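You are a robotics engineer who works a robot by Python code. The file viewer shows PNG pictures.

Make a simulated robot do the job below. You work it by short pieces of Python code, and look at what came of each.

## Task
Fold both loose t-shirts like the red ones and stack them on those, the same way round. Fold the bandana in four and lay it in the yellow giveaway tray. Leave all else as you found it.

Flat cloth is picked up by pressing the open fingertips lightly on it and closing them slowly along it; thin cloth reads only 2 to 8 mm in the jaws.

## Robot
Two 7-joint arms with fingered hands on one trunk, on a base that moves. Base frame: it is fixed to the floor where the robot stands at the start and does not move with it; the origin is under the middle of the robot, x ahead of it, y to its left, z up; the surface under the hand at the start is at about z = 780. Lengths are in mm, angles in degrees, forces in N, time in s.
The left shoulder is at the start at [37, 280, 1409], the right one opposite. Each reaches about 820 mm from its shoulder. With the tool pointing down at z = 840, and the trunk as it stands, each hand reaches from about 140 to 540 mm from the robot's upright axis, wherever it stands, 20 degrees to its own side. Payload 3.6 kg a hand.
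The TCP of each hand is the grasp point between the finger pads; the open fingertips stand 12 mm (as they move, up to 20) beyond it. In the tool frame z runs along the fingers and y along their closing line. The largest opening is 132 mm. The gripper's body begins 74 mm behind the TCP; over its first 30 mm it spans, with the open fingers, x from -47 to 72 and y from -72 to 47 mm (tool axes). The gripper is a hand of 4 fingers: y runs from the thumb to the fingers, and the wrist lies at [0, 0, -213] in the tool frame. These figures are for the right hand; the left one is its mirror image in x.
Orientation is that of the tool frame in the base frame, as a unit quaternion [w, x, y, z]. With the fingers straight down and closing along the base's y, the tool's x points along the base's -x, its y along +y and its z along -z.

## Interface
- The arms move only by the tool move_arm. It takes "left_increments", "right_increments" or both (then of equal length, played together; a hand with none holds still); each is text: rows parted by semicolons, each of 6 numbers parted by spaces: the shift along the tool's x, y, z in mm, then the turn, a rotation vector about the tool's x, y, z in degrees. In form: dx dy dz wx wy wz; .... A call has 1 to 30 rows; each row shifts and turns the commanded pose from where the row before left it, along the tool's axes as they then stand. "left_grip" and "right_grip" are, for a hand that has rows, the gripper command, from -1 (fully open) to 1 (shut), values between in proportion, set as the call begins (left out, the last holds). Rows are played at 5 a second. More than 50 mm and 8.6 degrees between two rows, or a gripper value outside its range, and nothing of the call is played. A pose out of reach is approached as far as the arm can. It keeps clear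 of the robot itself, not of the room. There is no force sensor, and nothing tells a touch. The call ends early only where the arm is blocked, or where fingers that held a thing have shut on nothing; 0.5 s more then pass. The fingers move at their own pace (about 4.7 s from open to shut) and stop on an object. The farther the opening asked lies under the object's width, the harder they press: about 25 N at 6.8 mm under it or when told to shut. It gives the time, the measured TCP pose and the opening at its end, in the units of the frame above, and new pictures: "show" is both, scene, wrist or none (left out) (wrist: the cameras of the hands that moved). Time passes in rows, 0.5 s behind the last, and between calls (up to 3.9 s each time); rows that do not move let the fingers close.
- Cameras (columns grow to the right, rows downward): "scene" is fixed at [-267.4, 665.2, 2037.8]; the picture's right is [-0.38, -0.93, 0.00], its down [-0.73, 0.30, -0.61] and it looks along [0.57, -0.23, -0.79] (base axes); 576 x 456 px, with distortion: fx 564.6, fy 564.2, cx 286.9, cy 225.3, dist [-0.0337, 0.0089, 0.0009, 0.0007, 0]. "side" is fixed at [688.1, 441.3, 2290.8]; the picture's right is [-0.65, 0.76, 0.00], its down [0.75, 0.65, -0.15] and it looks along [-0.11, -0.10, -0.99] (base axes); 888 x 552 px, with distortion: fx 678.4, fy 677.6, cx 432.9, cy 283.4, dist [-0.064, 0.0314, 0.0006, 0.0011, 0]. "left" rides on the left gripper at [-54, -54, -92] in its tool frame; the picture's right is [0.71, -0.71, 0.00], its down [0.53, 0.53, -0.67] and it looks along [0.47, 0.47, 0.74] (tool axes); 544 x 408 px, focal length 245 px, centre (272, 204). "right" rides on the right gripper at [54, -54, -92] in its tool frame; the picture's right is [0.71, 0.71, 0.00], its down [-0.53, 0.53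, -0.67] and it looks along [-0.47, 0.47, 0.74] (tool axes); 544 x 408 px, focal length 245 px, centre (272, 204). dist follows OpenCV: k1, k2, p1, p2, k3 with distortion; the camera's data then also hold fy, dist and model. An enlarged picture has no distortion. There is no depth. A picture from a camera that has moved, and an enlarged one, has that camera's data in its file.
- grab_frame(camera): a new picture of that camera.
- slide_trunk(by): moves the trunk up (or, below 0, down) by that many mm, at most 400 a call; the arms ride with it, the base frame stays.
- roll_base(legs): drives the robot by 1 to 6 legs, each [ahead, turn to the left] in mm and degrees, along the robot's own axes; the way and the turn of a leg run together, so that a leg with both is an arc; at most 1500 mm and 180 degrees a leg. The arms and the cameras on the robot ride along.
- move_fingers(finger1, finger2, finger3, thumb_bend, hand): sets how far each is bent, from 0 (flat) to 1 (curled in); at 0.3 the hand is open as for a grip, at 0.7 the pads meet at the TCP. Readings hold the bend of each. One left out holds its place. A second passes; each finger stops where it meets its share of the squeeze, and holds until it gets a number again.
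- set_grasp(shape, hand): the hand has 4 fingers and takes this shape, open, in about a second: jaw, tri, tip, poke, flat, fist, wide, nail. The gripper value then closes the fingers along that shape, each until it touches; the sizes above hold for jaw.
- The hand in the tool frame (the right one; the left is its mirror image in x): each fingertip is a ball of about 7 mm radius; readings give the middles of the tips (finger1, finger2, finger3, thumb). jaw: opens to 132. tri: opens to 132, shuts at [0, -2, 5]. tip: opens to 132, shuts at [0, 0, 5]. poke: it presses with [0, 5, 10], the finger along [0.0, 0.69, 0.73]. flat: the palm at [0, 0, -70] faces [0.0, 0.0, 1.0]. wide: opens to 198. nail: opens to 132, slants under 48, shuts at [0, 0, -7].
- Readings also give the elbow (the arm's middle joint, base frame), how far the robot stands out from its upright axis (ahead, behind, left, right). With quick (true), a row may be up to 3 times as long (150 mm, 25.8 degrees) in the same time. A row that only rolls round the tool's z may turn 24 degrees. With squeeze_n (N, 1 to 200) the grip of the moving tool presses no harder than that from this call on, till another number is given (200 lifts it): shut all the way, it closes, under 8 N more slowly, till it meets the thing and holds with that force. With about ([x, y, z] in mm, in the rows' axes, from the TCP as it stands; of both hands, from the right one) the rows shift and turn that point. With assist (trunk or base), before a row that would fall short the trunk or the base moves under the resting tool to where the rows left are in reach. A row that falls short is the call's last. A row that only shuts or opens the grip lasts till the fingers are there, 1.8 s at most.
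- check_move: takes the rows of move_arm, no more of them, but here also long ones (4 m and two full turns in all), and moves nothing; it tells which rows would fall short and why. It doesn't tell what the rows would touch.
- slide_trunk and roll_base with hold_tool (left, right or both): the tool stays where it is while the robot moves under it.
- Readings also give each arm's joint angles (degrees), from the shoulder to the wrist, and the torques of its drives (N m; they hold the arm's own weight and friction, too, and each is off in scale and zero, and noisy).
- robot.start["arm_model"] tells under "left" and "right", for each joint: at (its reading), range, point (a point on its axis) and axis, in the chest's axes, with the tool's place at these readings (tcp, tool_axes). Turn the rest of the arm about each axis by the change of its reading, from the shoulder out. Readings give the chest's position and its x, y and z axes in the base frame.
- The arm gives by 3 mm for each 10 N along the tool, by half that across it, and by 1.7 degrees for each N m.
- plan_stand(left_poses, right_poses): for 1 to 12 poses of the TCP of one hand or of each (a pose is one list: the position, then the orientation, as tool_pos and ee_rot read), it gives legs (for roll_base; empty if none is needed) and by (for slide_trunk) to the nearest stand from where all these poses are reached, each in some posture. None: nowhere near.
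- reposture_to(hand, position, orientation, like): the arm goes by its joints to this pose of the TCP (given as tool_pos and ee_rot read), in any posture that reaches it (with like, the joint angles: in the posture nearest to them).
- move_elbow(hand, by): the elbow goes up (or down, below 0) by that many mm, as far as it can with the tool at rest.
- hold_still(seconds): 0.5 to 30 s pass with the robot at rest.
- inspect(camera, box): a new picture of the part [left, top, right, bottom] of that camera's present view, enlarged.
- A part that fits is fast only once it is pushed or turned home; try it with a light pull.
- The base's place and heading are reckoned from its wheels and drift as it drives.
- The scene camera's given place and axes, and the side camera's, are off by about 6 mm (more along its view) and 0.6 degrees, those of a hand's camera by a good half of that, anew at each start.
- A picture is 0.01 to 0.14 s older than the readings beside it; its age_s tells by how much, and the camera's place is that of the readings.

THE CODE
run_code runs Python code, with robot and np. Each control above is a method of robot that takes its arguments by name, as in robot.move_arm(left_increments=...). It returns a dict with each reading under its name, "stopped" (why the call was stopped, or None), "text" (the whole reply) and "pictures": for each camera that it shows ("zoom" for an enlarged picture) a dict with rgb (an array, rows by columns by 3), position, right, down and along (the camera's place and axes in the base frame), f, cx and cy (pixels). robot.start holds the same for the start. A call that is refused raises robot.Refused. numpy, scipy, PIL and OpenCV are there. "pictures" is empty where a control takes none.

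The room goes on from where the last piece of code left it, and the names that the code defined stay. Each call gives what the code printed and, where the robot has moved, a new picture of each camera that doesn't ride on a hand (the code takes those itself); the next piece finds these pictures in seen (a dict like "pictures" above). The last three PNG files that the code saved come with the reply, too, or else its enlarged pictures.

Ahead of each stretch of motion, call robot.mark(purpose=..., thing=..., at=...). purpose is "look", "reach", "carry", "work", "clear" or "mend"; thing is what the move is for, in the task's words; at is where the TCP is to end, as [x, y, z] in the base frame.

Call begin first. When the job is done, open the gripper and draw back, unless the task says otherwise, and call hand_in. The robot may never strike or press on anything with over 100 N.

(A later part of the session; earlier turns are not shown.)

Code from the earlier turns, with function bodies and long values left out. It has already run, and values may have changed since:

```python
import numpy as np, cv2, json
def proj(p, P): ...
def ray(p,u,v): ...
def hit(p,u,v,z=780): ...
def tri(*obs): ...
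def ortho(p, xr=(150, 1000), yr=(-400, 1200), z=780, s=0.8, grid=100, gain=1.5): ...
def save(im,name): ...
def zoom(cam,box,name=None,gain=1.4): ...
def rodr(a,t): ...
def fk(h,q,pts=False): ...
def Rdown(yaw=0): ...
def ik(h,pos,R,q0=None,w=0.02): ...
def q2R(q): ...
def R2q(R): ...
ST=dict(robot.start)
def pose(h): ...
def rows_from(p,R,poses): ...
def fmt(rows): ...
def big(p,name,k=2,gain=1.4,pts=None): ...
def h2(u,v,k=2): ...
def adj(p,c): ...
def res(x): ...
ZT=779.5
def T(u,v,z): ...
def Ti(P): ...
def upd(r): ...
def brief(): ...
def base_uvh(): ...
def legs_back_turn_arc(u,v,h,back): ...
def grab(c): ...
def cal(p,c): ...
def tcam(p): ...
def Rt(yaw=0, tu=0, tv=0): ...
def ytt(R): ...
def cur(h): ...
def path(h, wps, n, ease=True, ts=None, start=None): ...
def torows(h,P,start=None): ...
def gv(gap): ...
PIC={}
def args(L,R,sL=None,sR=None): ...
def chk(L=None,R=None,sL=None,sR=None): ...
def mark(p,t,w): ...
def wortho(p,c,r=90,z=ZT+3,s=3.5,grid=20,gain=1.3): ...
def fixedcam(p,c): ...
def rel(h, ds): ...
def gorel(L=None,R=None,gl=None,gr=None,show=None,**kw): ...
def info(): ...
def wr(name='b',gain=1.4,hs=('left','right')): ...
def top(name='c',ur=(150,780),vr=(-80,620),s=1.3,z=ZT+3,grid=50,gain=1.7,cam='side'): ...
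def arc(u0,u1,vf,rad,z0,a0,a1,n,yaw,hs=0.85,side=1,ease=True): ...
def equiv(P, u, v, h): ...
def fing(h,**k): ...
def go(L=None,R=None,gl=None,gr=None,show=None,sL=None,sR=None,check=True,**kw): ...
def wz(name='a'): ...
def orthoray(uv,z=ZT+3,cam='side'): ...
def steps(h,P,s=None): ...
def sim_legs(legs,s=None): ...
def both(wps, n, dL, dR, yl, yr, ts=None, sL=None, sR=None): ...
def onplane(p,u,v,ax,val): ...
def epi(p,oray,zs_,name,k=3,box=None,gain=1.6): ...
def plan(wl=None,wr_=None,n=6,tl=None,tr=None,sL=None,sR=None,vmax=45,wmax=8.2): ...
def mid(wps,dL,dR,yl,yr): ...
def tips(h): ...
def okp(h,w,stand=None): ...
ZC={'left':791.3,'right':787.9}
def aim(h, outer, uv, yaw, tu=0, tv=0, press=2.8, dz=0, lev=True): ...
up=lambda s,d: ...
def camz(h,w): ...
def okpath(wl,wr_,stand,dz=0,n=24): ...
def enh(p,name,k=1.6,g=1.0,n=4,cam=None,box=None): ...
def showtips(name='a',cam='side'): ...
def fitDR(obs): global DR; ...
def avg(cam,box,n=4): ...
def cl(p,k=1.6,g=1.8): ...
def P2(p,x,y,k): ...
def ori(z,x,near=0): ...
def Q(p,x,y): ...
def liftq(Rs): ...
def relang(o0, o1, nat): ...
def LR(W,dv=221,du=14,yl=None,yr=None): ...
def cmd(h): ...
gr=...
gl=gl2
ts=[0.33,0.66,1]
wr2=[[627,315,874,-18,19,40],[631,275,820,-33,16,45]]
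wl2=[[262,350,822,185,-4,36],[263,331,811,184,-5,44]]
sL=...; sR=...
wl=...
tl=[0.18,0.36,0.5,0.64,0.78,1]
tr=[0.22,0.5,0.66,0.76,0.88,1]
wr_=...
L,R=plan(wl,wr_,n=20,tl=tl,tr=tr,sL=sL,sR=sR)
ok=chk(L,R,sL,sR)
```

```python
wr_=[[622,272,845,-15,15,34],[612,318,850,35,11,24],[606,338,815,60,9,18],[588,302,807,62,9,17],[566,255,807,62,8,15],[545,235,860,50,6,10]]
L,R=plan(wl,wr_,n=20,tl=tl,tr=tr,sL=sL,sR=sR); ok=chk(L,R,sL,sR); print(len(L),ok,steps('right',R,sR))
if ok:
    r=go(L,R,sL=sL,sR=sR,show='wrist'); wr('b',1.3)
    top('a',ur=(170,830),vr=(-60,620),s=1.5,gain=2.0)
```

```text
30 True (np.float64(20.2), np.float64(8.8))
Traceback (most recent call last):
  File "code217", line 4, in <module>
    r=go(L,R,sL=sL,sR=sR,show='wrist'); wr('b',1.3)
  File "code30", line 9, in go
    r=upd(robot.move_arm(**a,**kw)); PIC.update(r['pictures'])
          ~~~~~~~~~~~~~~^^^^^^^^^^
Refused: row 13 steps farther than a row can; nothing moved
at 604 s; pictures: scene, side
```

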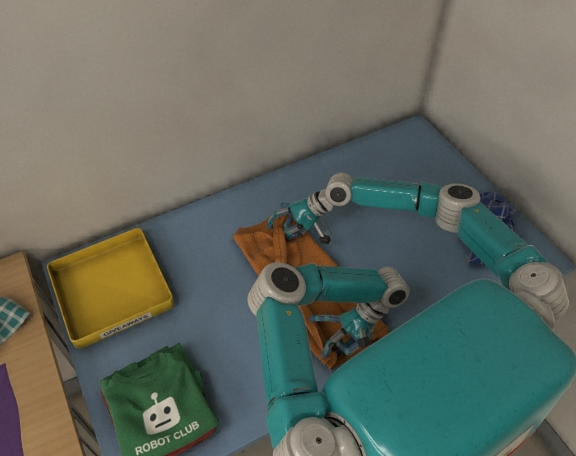

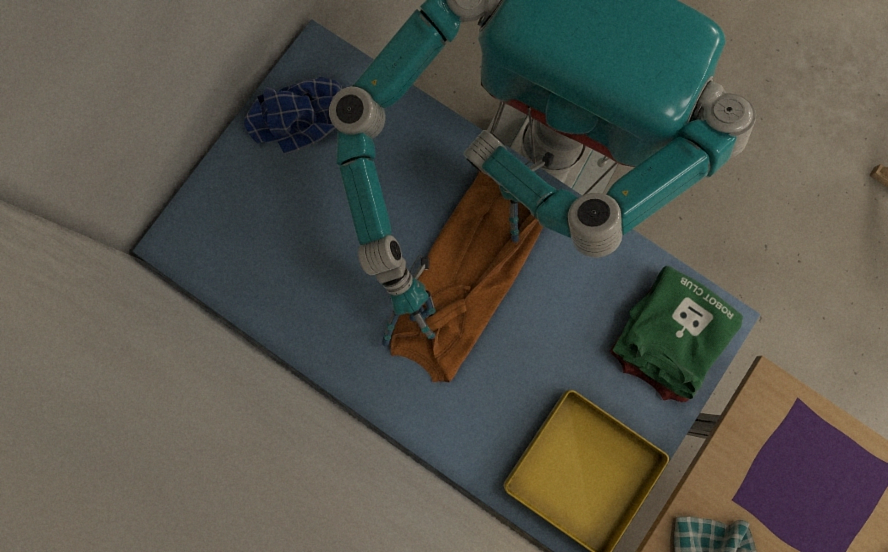

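```python
wr_=[[622,272,845,-12,15,34],[612,318,850,30,11,24],[606,338,815,54,10,17],[588,302,807,58,10,17],[566,255,807,58,8,14],[545,235,860,48,6,10]]
tr=[0.2,0.5,0.69,0.79,0.89,1]
L,R=plan(wl,wr_,n=20,tl=tl,tr=tr,sL=sL,sR=sR); ok=chk(L,R,sL,sR); print(len(L),ok,steps('right',R,sR),steps('left',L,sL))
if ok:
    r=go(L,R,sL=sL,sR=sR,show='wrist'); wr('b',1.3)
    top('a',ur=(170,830),vr=(-60,620),s=1.5,gain=2.0)
```

```text
26 True (np.float64(22.5), np.float64(7.9)) (np.float64(12.2), np.float64(6.4))
at 610 s; pictures: scene, side, b.png, a.png
```

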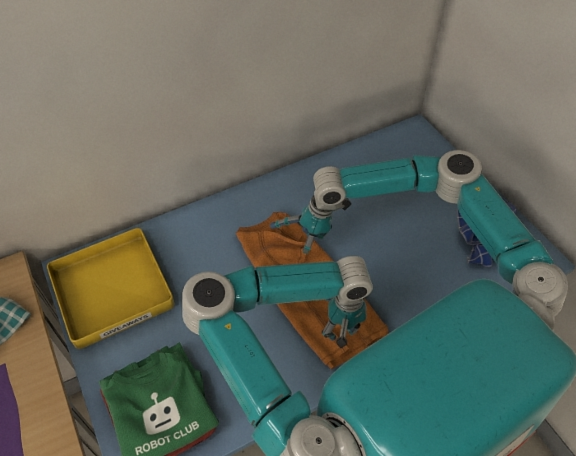

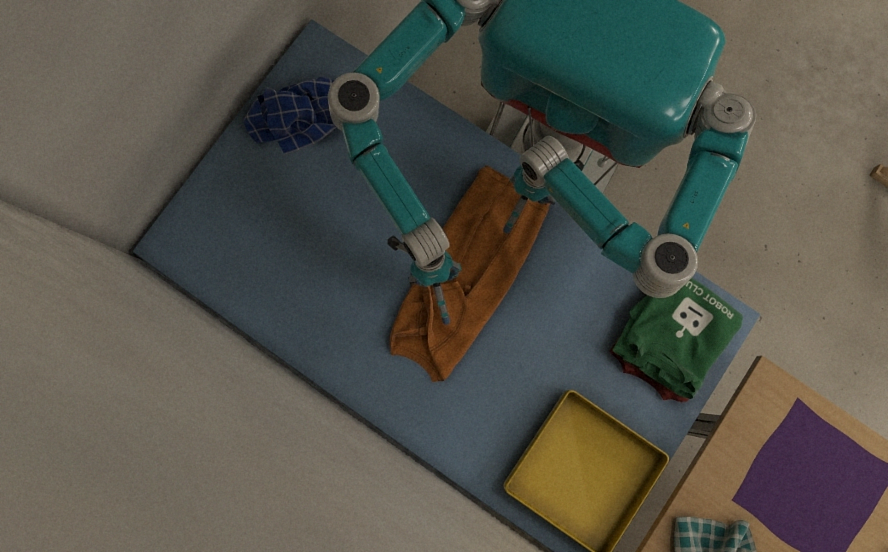

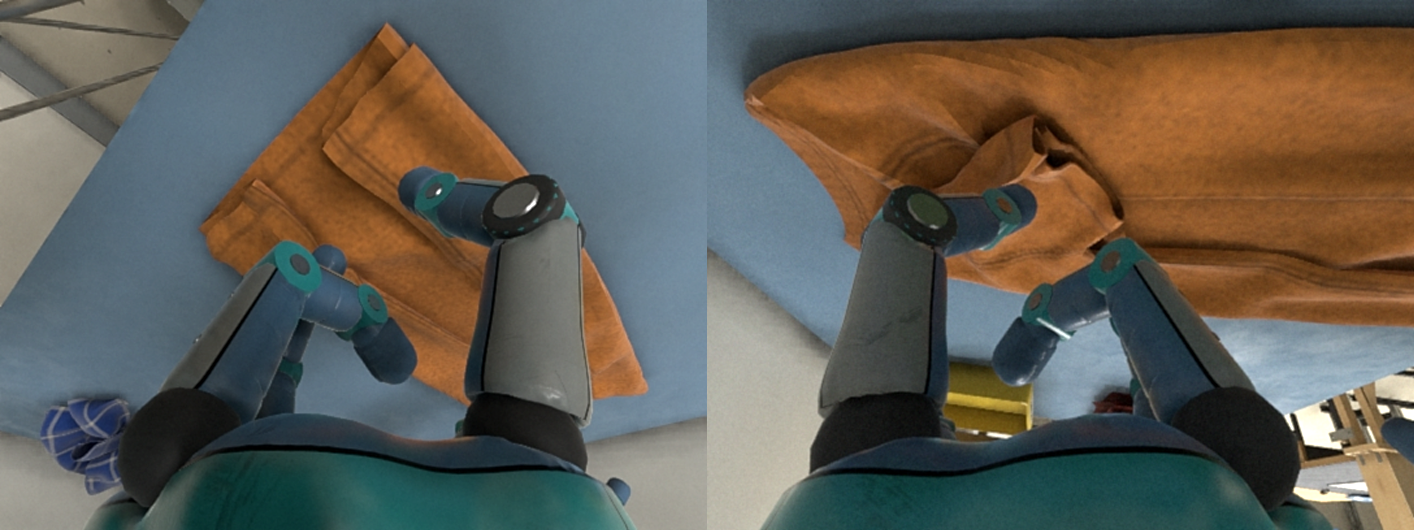

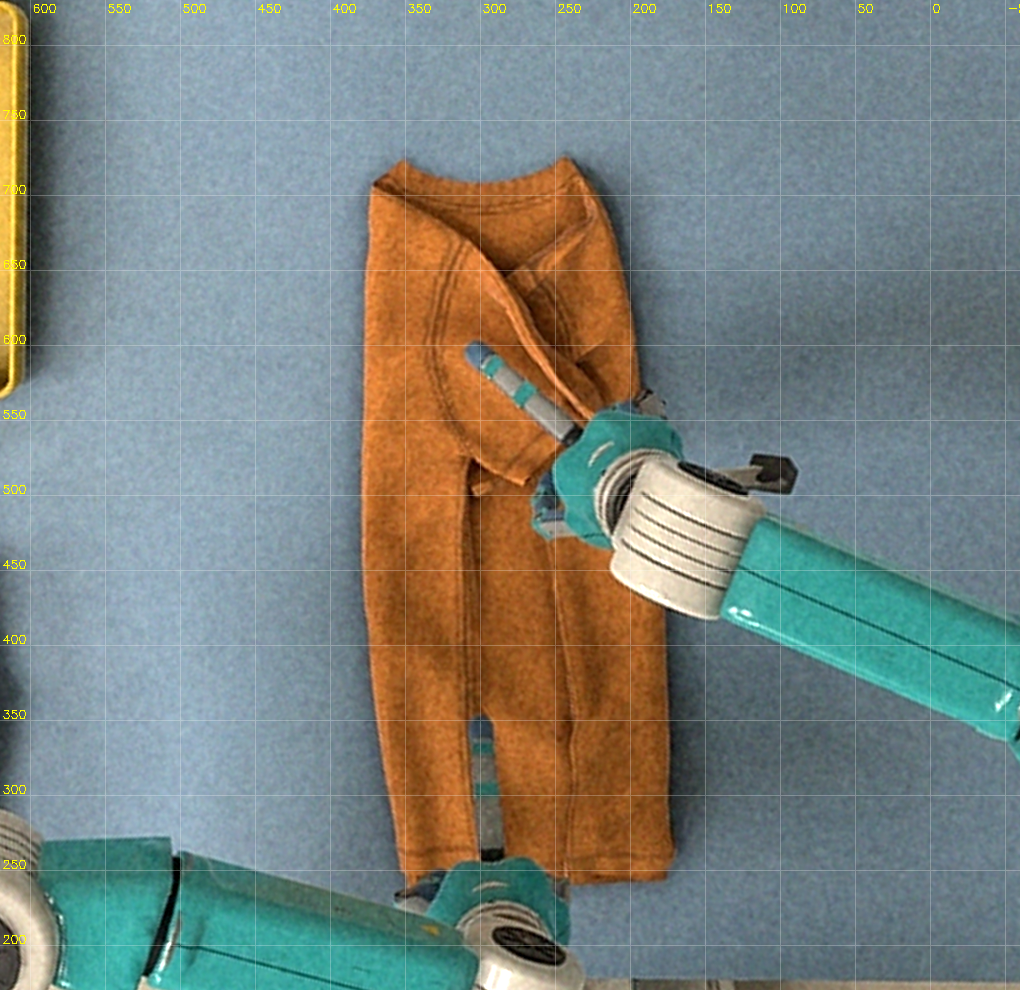

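```python
mark('reach','orange t-shirt',[283,334,797])
fing('left',finger2=0.57,thumb_bend=0.57); fing('right',finger2=0.57,thumb_bend=0.57)
gl=aim('left',3,(255,324),294,0,0,press=2.6,dz=1,lev=True); gr=aim('right',3,(259,186),-66,0,0,press=2.8,dz=2,lev=True)
print(np.round(gl,1),np.round(gr,1))
L,R=plan([[285,335,880,240,0,0],up(gl,40)],[[430,190,885,-5,3,4],up(gr,44)],n=14); ok=chk(L,R); print(len(L),ok,steps('left',L),steps('right',R))
W=[[300,267,850,2],[380,273,915,6],[480,281,925,10],[570,288,880,14],[612,291,828,16],[690,297,820,30]]
wl,wr_=mid(W,(-3,69,2),(3,-69,-2),294,-66)
print(okpath([[285,335,880,240,0,0],gl]+wl,[[430,190,885,-5,3,4],gr]+wr_,tuple(base_uvh()),0,n=30))
if ok:
    r=go(L,R,show='wrist'); wr('b',1.3)
    a=wortho(PIC['left'],(275,325),r=75,z=ZT+12,s=4); b=wortho(PIC['right'],(275,205),r=75,z=ZT+12,s=4)
    save(np.hstack([a[:600],b[:600]]),'c')
```

```text
left [1.0, 0.57, 0.01, 0.55] [[17.6, -0.7, -38.9], [-0.2, 28.2, 4.6], [97.5, 0.2, -11.7], [-0.4, -30.5, 5.5]]
right [1.0, 0.56, 0.01, 0.56] [[-17.0, 0.0, -37.5], [0.3, 30.2, 5.5], [-98.3, -0.5, -10.5], [0.1, -30.1, 6.0]]
[282.7 336.8 797.7 294.    0.    0. ] [286.6 198.2 792.9 -66.   -0.4  -0.2]
19 True (np.float64(6.1), np.float64(7.6)) (np.float64(18.1), np.float64(7.9))
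ok
at 617 s; pictures: scene, side, b.png, c.png
```

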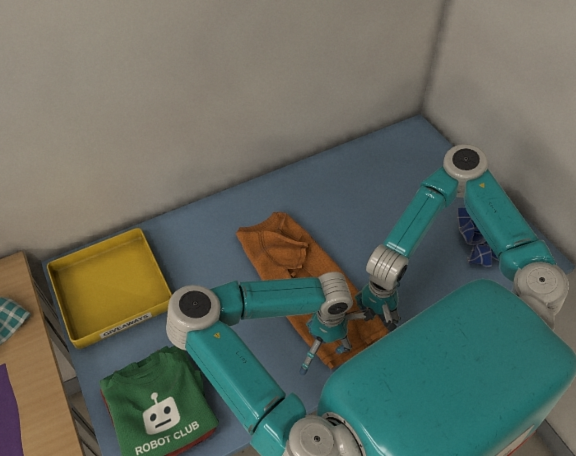

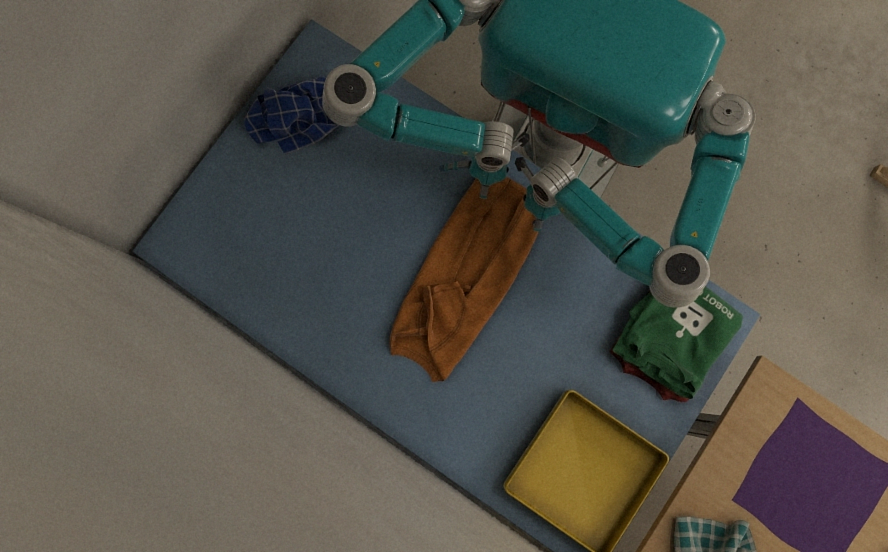

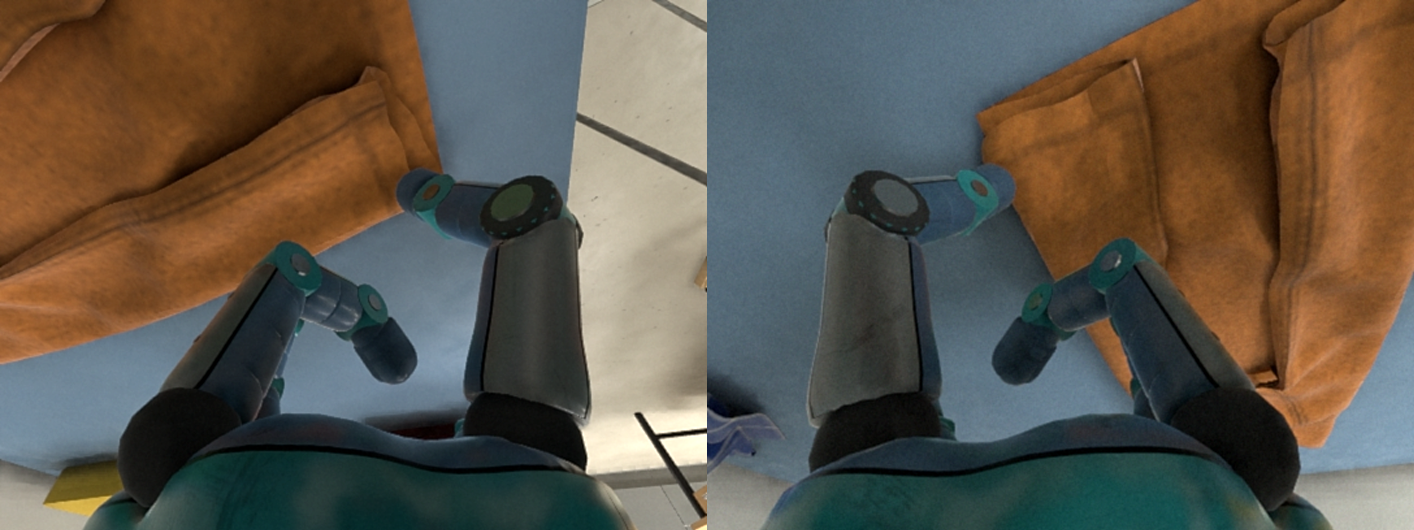

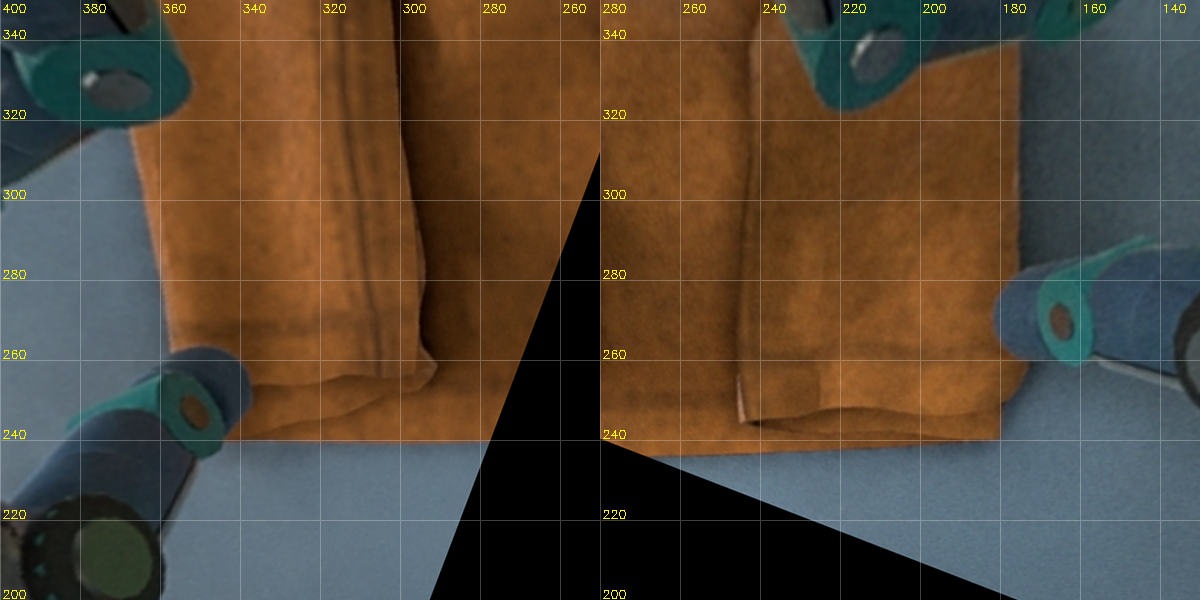

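```python
gl=aim('left',3,(258,326),294,0,0,press=3.2,dz=1,lev=True); gr=aim('right',3,(257,188),-66,0,0,press=2.8,dz=2,lev=True)
L,R=plan([up(gl,16),gl],[up(gr,18),gr],n=5)
mark('reach','orange t-shirt',gl[:3])
r=go(L,R)
print(np.round(gl,1),np.round(gr,1),cur('left').round(1),cur('right').round(1))
```

```text
[285.7 338.8 797.1 294.    0.    0. ] [284.6 200.2 792.9 -66.   -0.4  -0.2] [285.8 337.7 798.9 294.3   0.1  -0.5] [285.  201.  794.5 -66.   -0.3  -0.4]
at 618 s; pictures: scene, side
```

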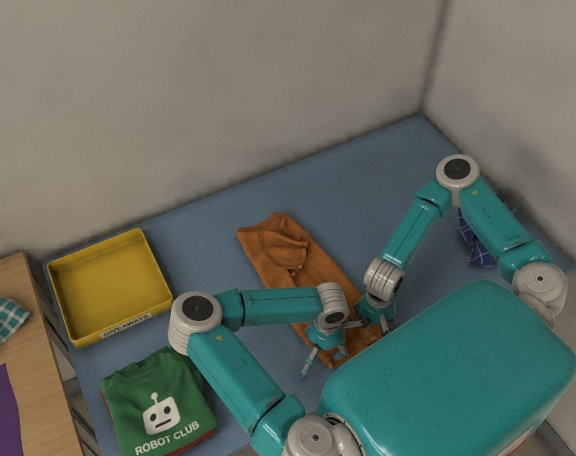

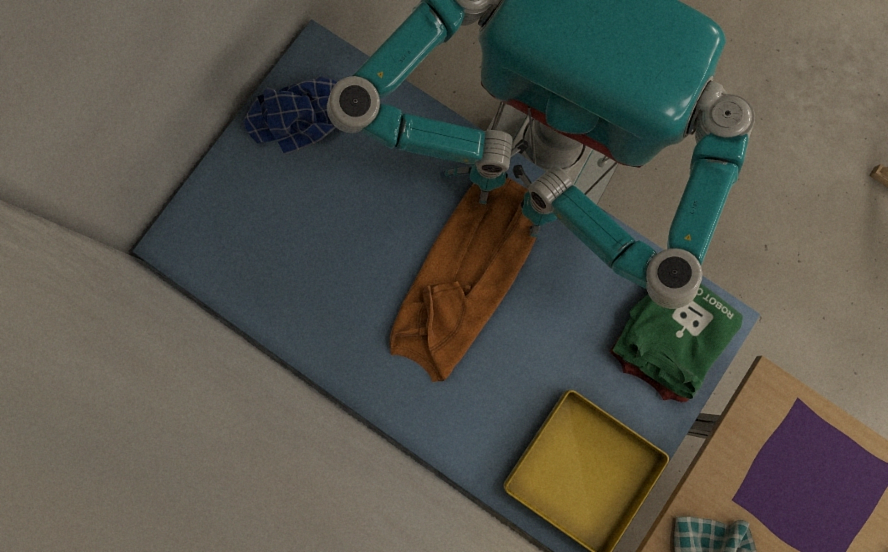

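```python
fing('left',finger2=0.74,thumb_bend=0.735); fing('right',finger2=0.74,thumb_bend=0.735)
for c in('left','right'): PIC[c]=grab(c)
wr('b',1.4); wz('c')
top('a',ur=(170,830),vr=(20,520),s=1.5,gain=2.0)
```

```text
left [1.0, 0.66, 0.01, 0.73] [[17.6, -0.7, -38.9], [-0.1, 12.6, 6.1], [97.5, 0.2, -11.7], [-0.3, -6.5, 4.8]]
right [1.0, 0.66, 0.01, 0.72] [[-17.0, 0.0, -37.5], [-0.3, 12.9, 4.6], [-98.3, -0.5, -10.5], [0.1, -5.4, 3.8]]
at 621 s; pictures: scene, side, b.png, c.png, a.png
```

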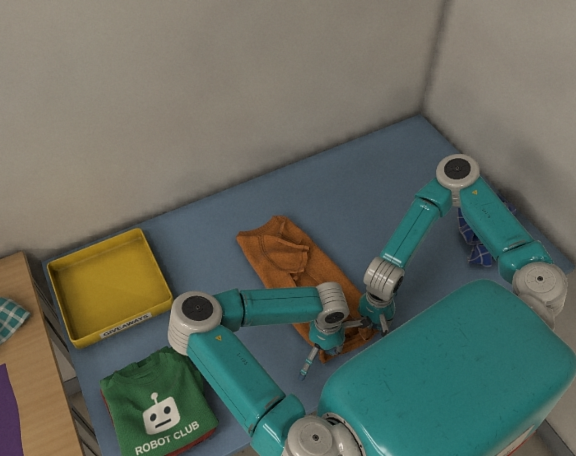

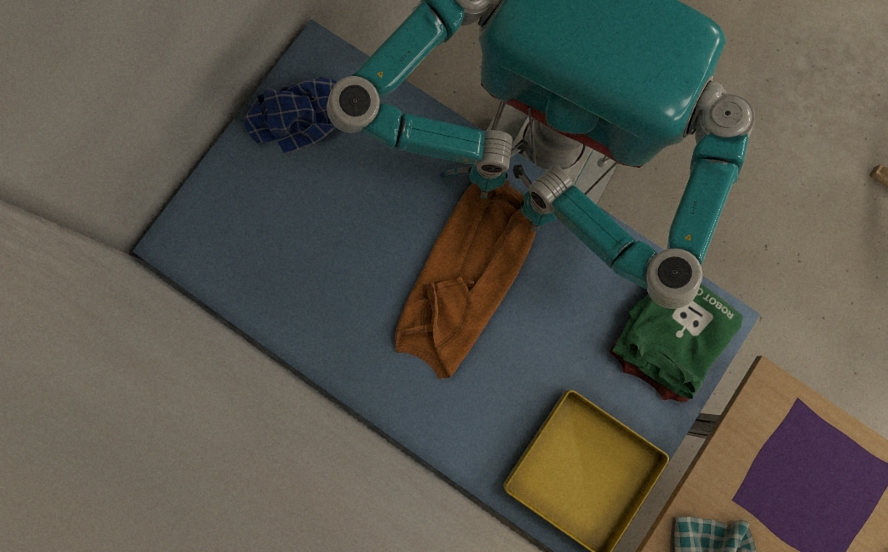

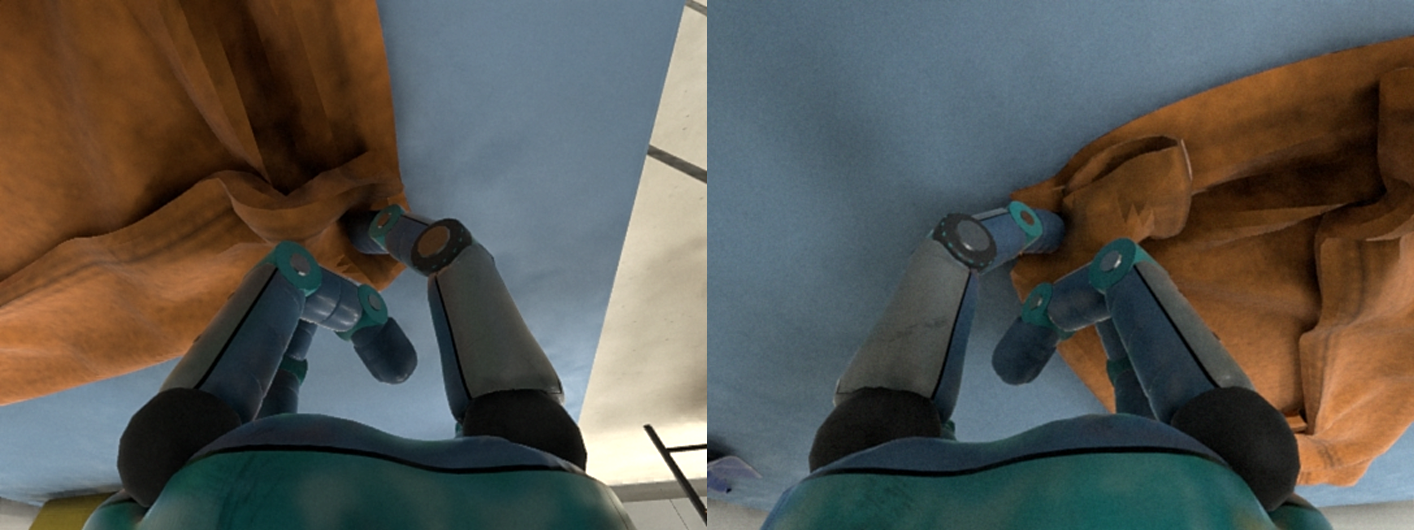

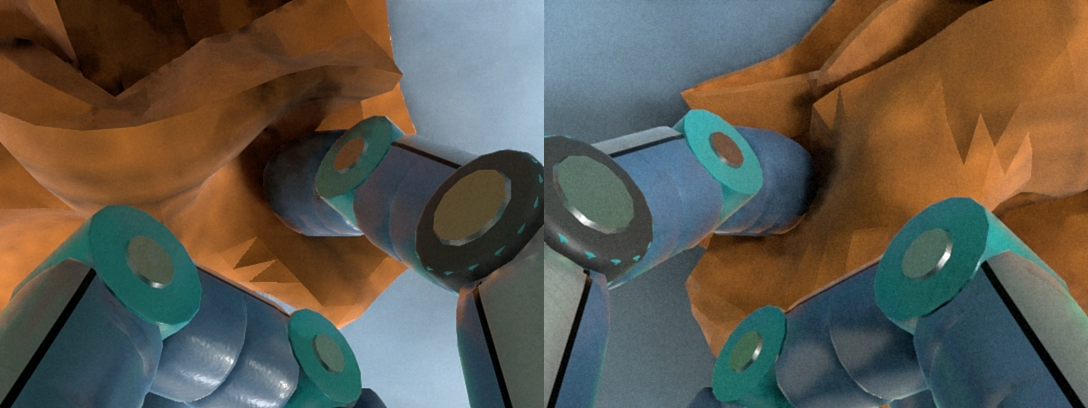

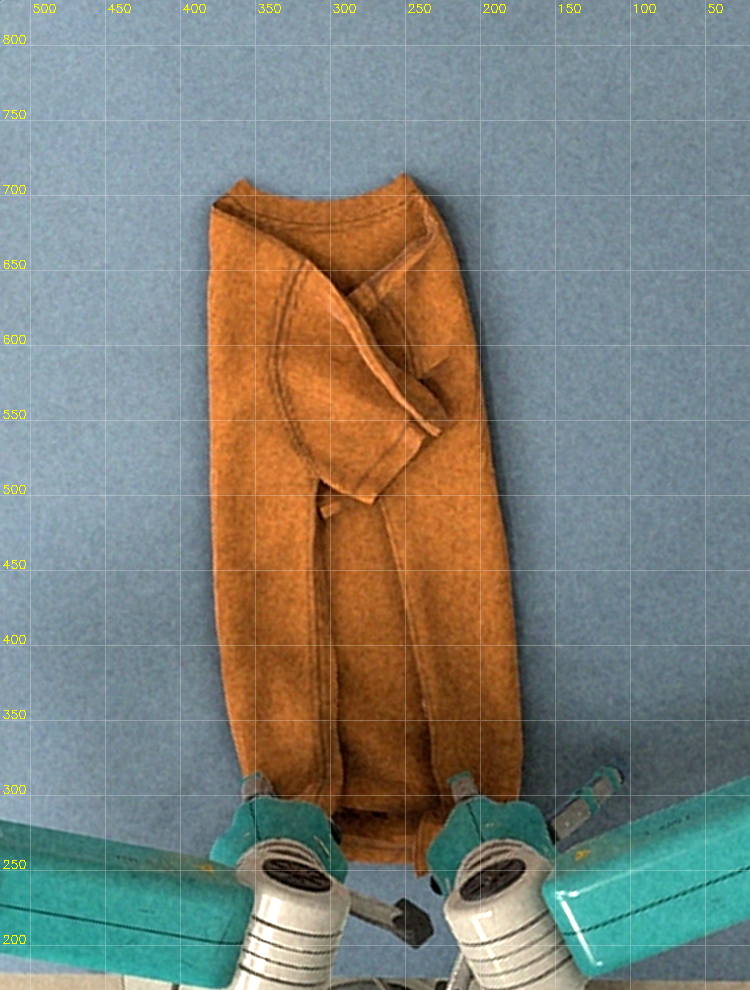

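```python
sL=list(gl); sR=list(gr)
W=[[303,270,850,2],[380,275,915,5],[475,282,925,8],[562,289,882,11],[603,292,832,13]]
wl,wr_=mid(W,(-2,69,2),(2,-69,-2),294,-66)
L,R=plan(wl,wr_,n=15,sL=sL,sR=sR); ok=chk(L,R,sL,sR); print(len(L),ok)
if ok:
    mark('work','orange t-shirt',[603,292,832])
    r=go(L,R,sL=sL,sR=sR,show='wrist'); sL,sR=wl[-1],wr_[-1]
    print(ST['left_bend'],ST['right_bend'])
    wr('b',1.4)
    top('a',ur=(330,830),vr=(60,520),s=2,gain=2.0,z=ZT+15)
    b=avg('scene',[215,190,355,320]); save(cl(b,1.6,1.5),'c')
```

```text
15 True
[1.0, 0.67, 0.01, 0.7] [1.0, 0.67, 0.01, 0.7]
at 628 s; pictures: scene, side, b.png, a.png, c.png
```

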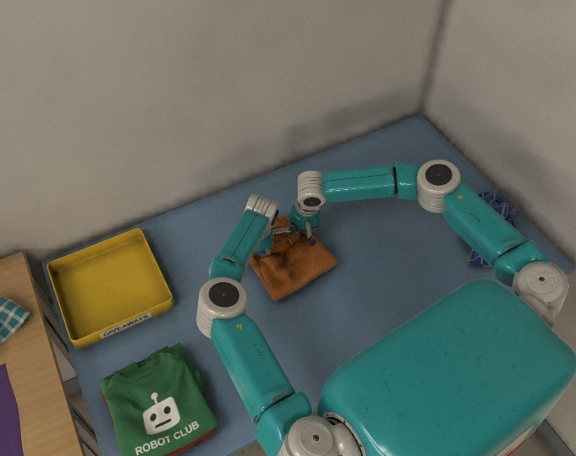

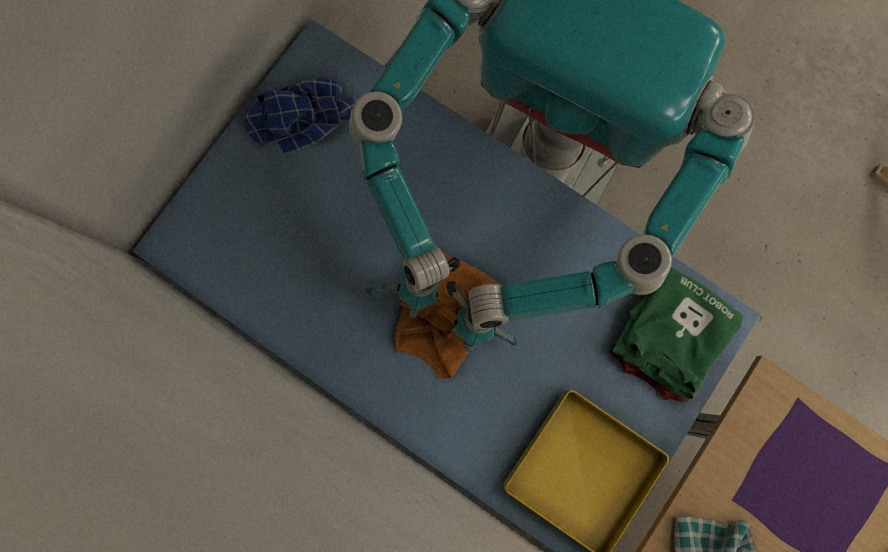

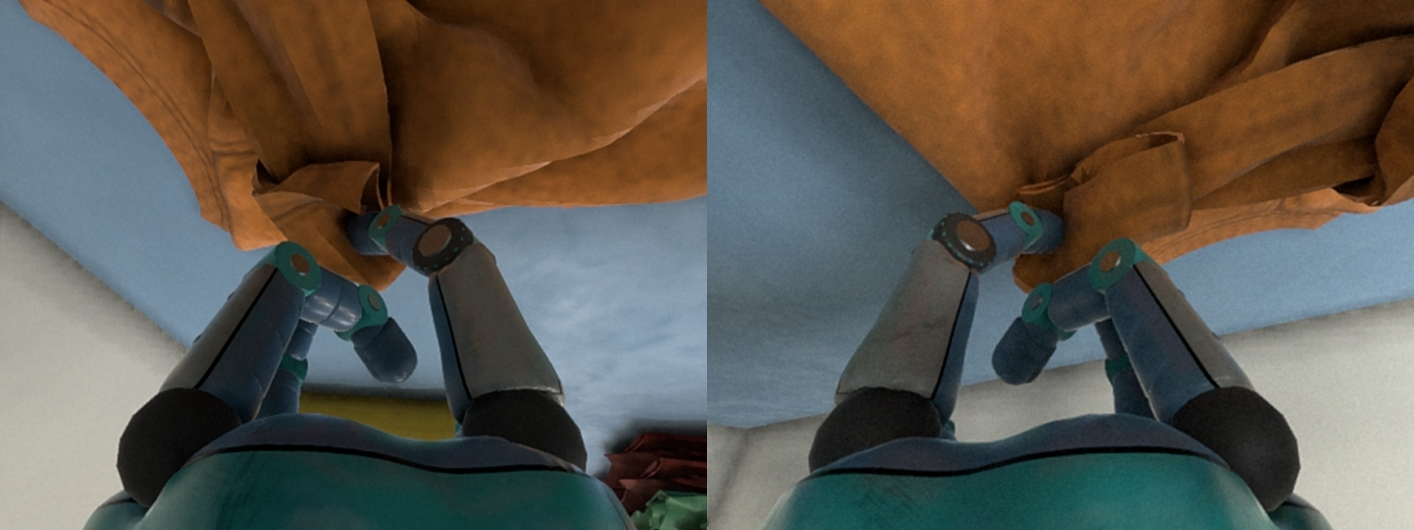

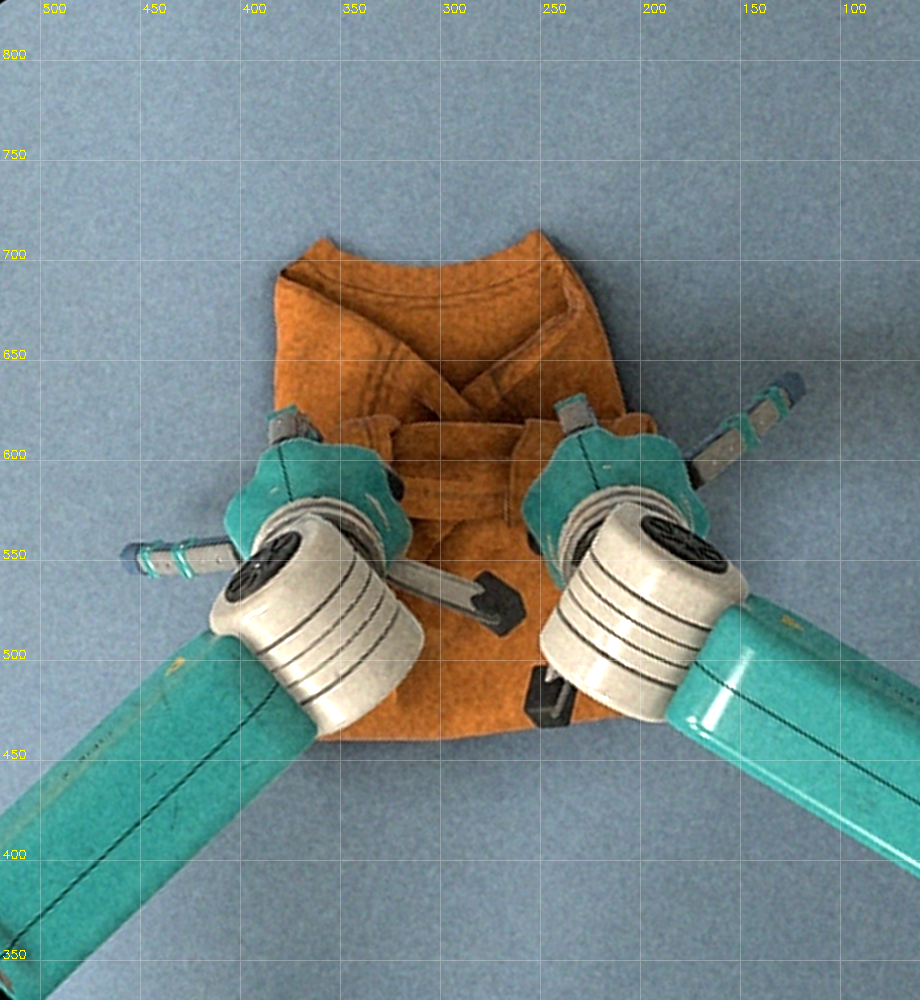

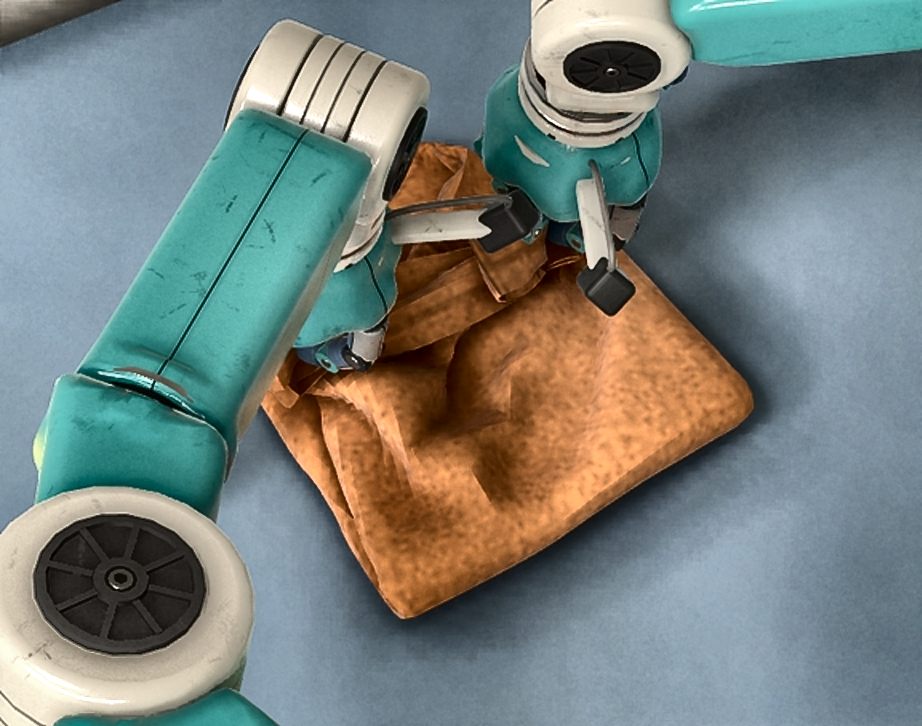

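```python
mark('work','orange t-shirt',[700,300,830])
wl=[[616,367,829,294,14,0]]; wr_=[[613,229,824,-66,14,0]]
L,R=plan(wl,wr_,n=2,sL=sL,sR=sR); go(L,R,sL=sL,sR=sR); sL,sR=wl[-1],wr_[-1]
fing('left',finger2=0.5,thumb_bend=0.5); fing('right',finger2=0.5,thumb_bend=0.5)
print(tips('left').round(0),tips('right').round(0))
def th(h,u,v,z,yaw,tu,tv=0,i=3): return aim(h,i,(u,v),yaw,tu,tv,press=0,dz=z-ZC[h],lev=False)
wl=[th('left',582,350,810,290,15),th('left',635,354,810,288,23),th('left',690,357,807,286,33),th('left',690,357,850,286,33)]
wr_=[th('right',578,218,805,-70,15),th('right',635,232,805,-72,23),th('right',690,243,802,-74,33),th('right',690,238,846,-74,33)]
wr_[1][1]-=6; wr_[2][1]-=12; wr_[3][1]-=10
print(np.round(wl),np.round(wr_))
ts=[0.12,0.42,0.75,1]
L,R=plan(wl,wr_,n=12,tl=ts,tr=ts,sL=sL,sR=sR); ok=chk(L,R,sL,sR); print(len(L),ok,[camz('right',w) for w in wr_],[camz('left',w) for w in wl])
if ok:
    r=go(L,R,sL=sL,sR=sR,show='wrist'); wr('b',1.4)
    top('a',ur=(330,830),vr=(60,520),s=2,gain=2.0,z=ZT+15)
    b=avg('scene',[215,190,355,320]); save(cl(b,1.6,1.5),'c')
```

```text
left [1.0, 0.51, 0.01, 0.5] [[17.6, -0.7, -38.9], [0.1, 38.0, 4.9], [97.5, 0.2, -11.7], [0.2, -38.0, 5.1]]
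right [1.0, 0.52, 0.01, 0.5] [[-17.0, 0.0, -37.5], [-0.4, 37.2, 5.2], [-98.3, -0.5, -10.5], [0.1, -39.0, 4.8]]
[[599. 383. 865.]
 [652. 384. 833.]
 [575. 456. 831.]
 [583. 351. 815.]] [[611. 213. 861.]
 [648. 243. 826.]
 [649. 138. 843.]
 [580. 212. 810.]]
[[616. 364. 825. 290.  15.   0.]
 [667. 366. 830. 288.  23.   0.]
 [719. 368. 832. 286.  33.   0.]
 [719. 368. 875. 286.  33.   0.]] [[612. 231. 819. -70.  15.   0.]
 [667. 238. 824. -72.  23.   0.]
 [719. 242. 826. -74.  33.   0.]
 [719. 239. 870. -74.  33.   0.]]
left hand would fall short: row 8 (row 8: the arm is stretched; short by 7.0 mm and 1.0 degrees; another posture of the arm reaches the last pose; with assist the robot looks for a place from which the rows are in reach)
12 False [np.float64(890.0), np.float64(882.0), np.float64(867.0), np.float64(911.0)] [np.float64(905.0), np.float64(901.0), np.float64(889.0), np.float64(932.0)]
at 633 s; pictures: scene, side
```

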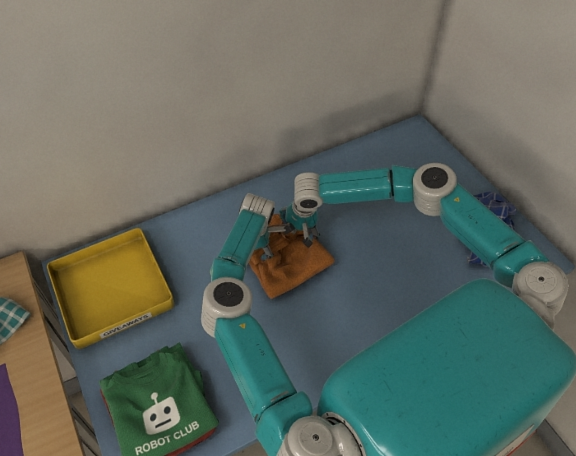

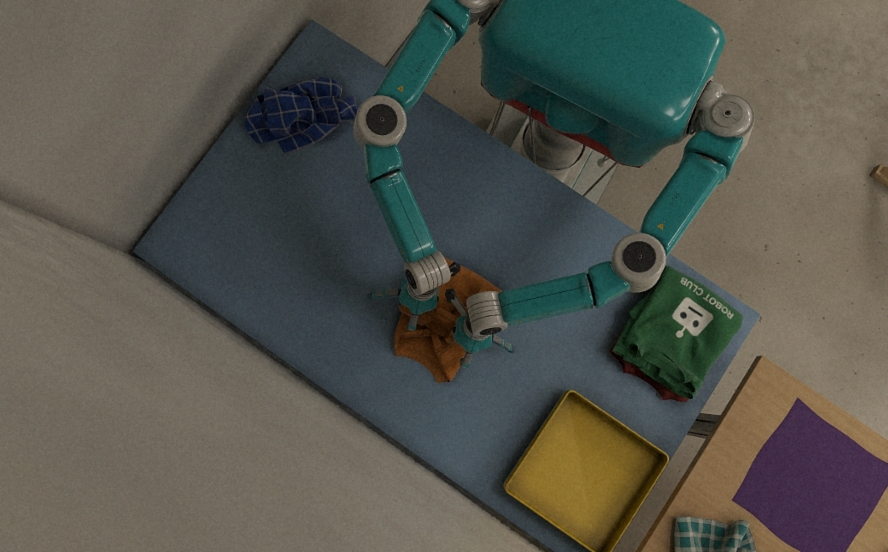

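```python
top('c',ur=(330,830),vr=(60,520),s=2,gain=2.0,z=ZT+15)
wl=[th('left',582,350,810,290,16),th('left',635,354,810,288,28),th('left',688,357,807,286,39),th('left',684,357,850,286,39)]
wr_=[th('right',578,218,805,-70,16),th('right',635,226,805,-72,27),th('right',688,231,802,-74,37),th('right',684,228,846,-74,37)]
L,R=plan(wl,wr_,n=12,tl=ts,tr=ts,sL=sL,sR=sR); ok=chk(L,R,sL,sR); print(len(L),ok,[camz('right',w) for w in wr_],[camz('left',w) for w in wl])
if ok:
    r=go(L,R,sL=sL,sR=sR,show='wrist'); wr('b',1.4)
    top('a',ur=(330,830),vr=(60,520),s=2,gain=2.0,z=ZT+15)
```

```text
12 True [np.float64(889.0), np.float64(877.0), np.float64(862.0), np.float64(906.0)] [np.float64(905.0), np.float64(897.0), np.float64(883.0), np.float64(926.0)]
at 642 s; pictures: scene, side, c.png, b.png, a.png
```

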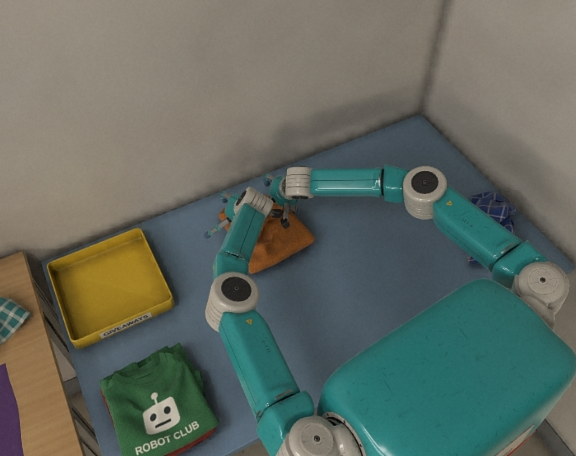

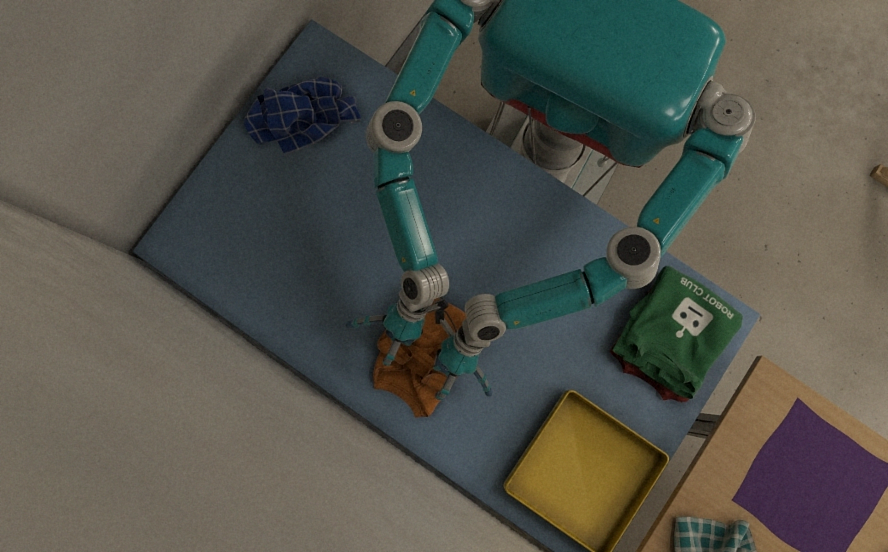

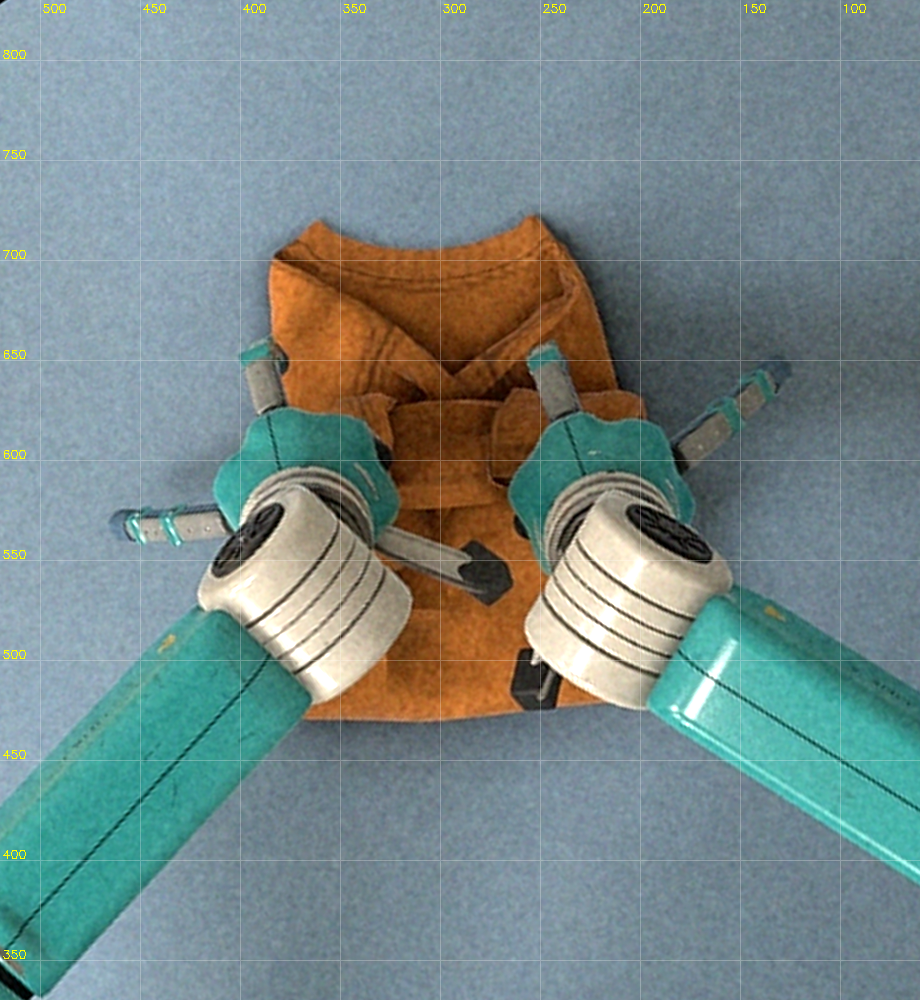

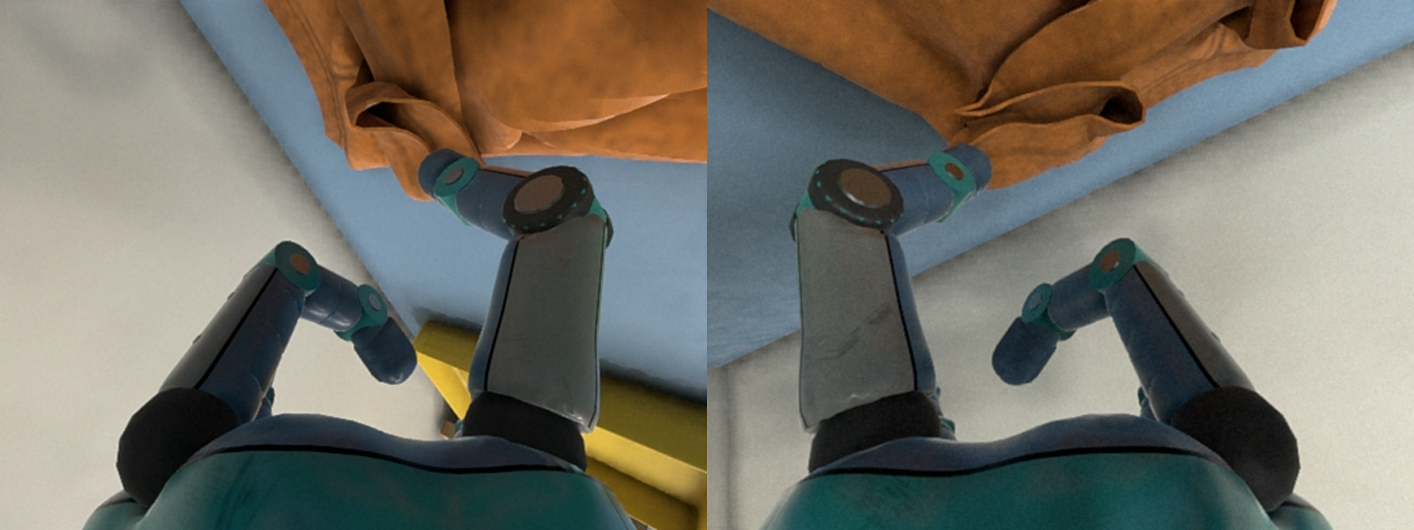

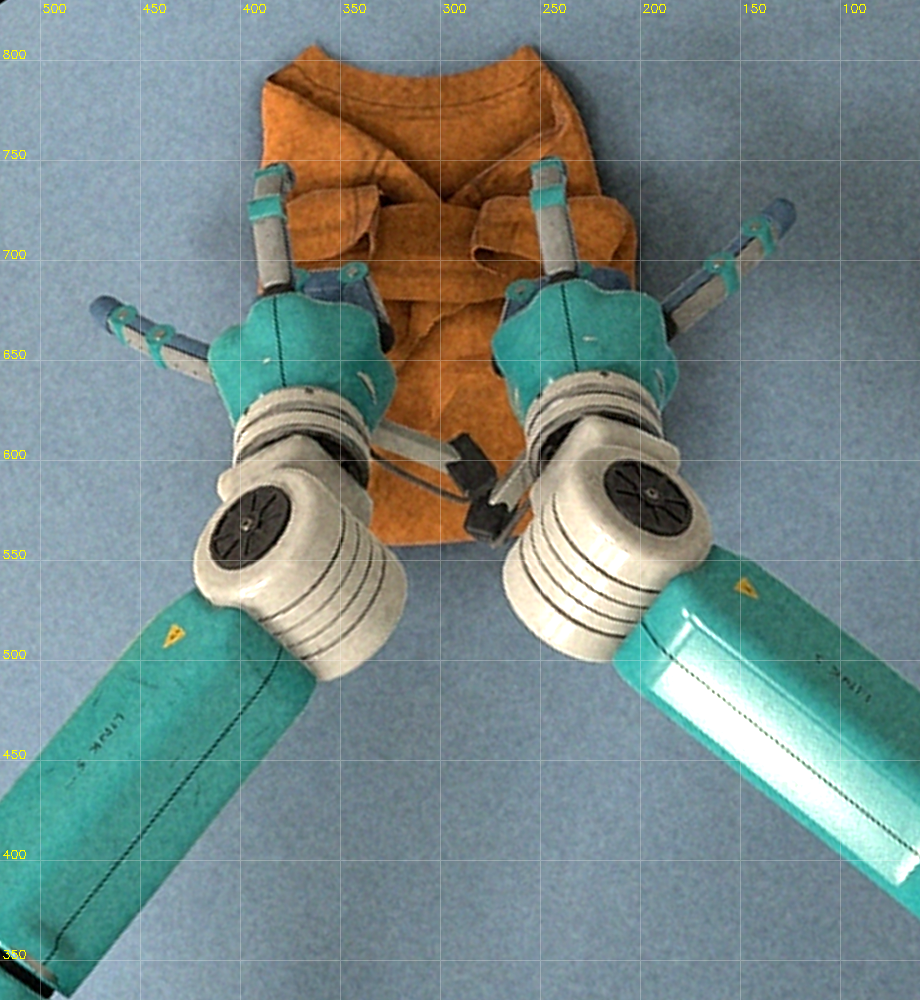

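```python
sL,sR=wl[-1],wr_[-1]
mark('mend','orange t-shirt',[645,303,797])
wl=[[690,400,905,286,34,0],[560,500,935,288,18,0],[430,540,930,290,4,0]]
wr_=[[690,240,885,-62,34,0],[650,280,880,-25,28,0],[640,302,850,2,25,0]]
L,R=plan(wl,wr_,n=12,sL=sL,sR=sR); ok=chk(L,R,sL,sR); print(len(L),ok)
pr=[642,302,797,2,24,0]
tw=[[590,303,797,-8,17,-2],[530,305,797,-45,7,-6],[495,306,797,-100,-1,-6],[485,307,797,-175,-6,0]]
print(okpath([wl[-1]],[wr_[-1],pr]+tw,tuple(base_uvh()),0,n=30))
if ok:
    r=go(L,R,sL=sL,sR=sR,show='wrist'); sL,sR=wl[-1],wr_[-1]
    fing('right',finger2=0.36,thumb_bend=0.36)
    wr('b',1.4)
    top('a',ur=(430,860),vr=(60,520),s=2,gain=2.0,z=ZT+15)
    b=avg('scene',[195,160,335,290]); save(cl(b,1.6,1.5),'c')
```

```text
13 True
right row 12, 13, 14, 15 (row 12: the arm would meet the other arm; short by 48.0 mm and 11.0 degrees; another post
right [1.0, 0.36, 0.01, 0.41] [[-17.0, 0.0, -37.5], [0.0, 63.3, 4.6], [-98.3, -0.5, -10.5], [-0.1, -64.2, 6.5]]
at 646 s; pictures: scene, side, b.png, a.png, c.png
```

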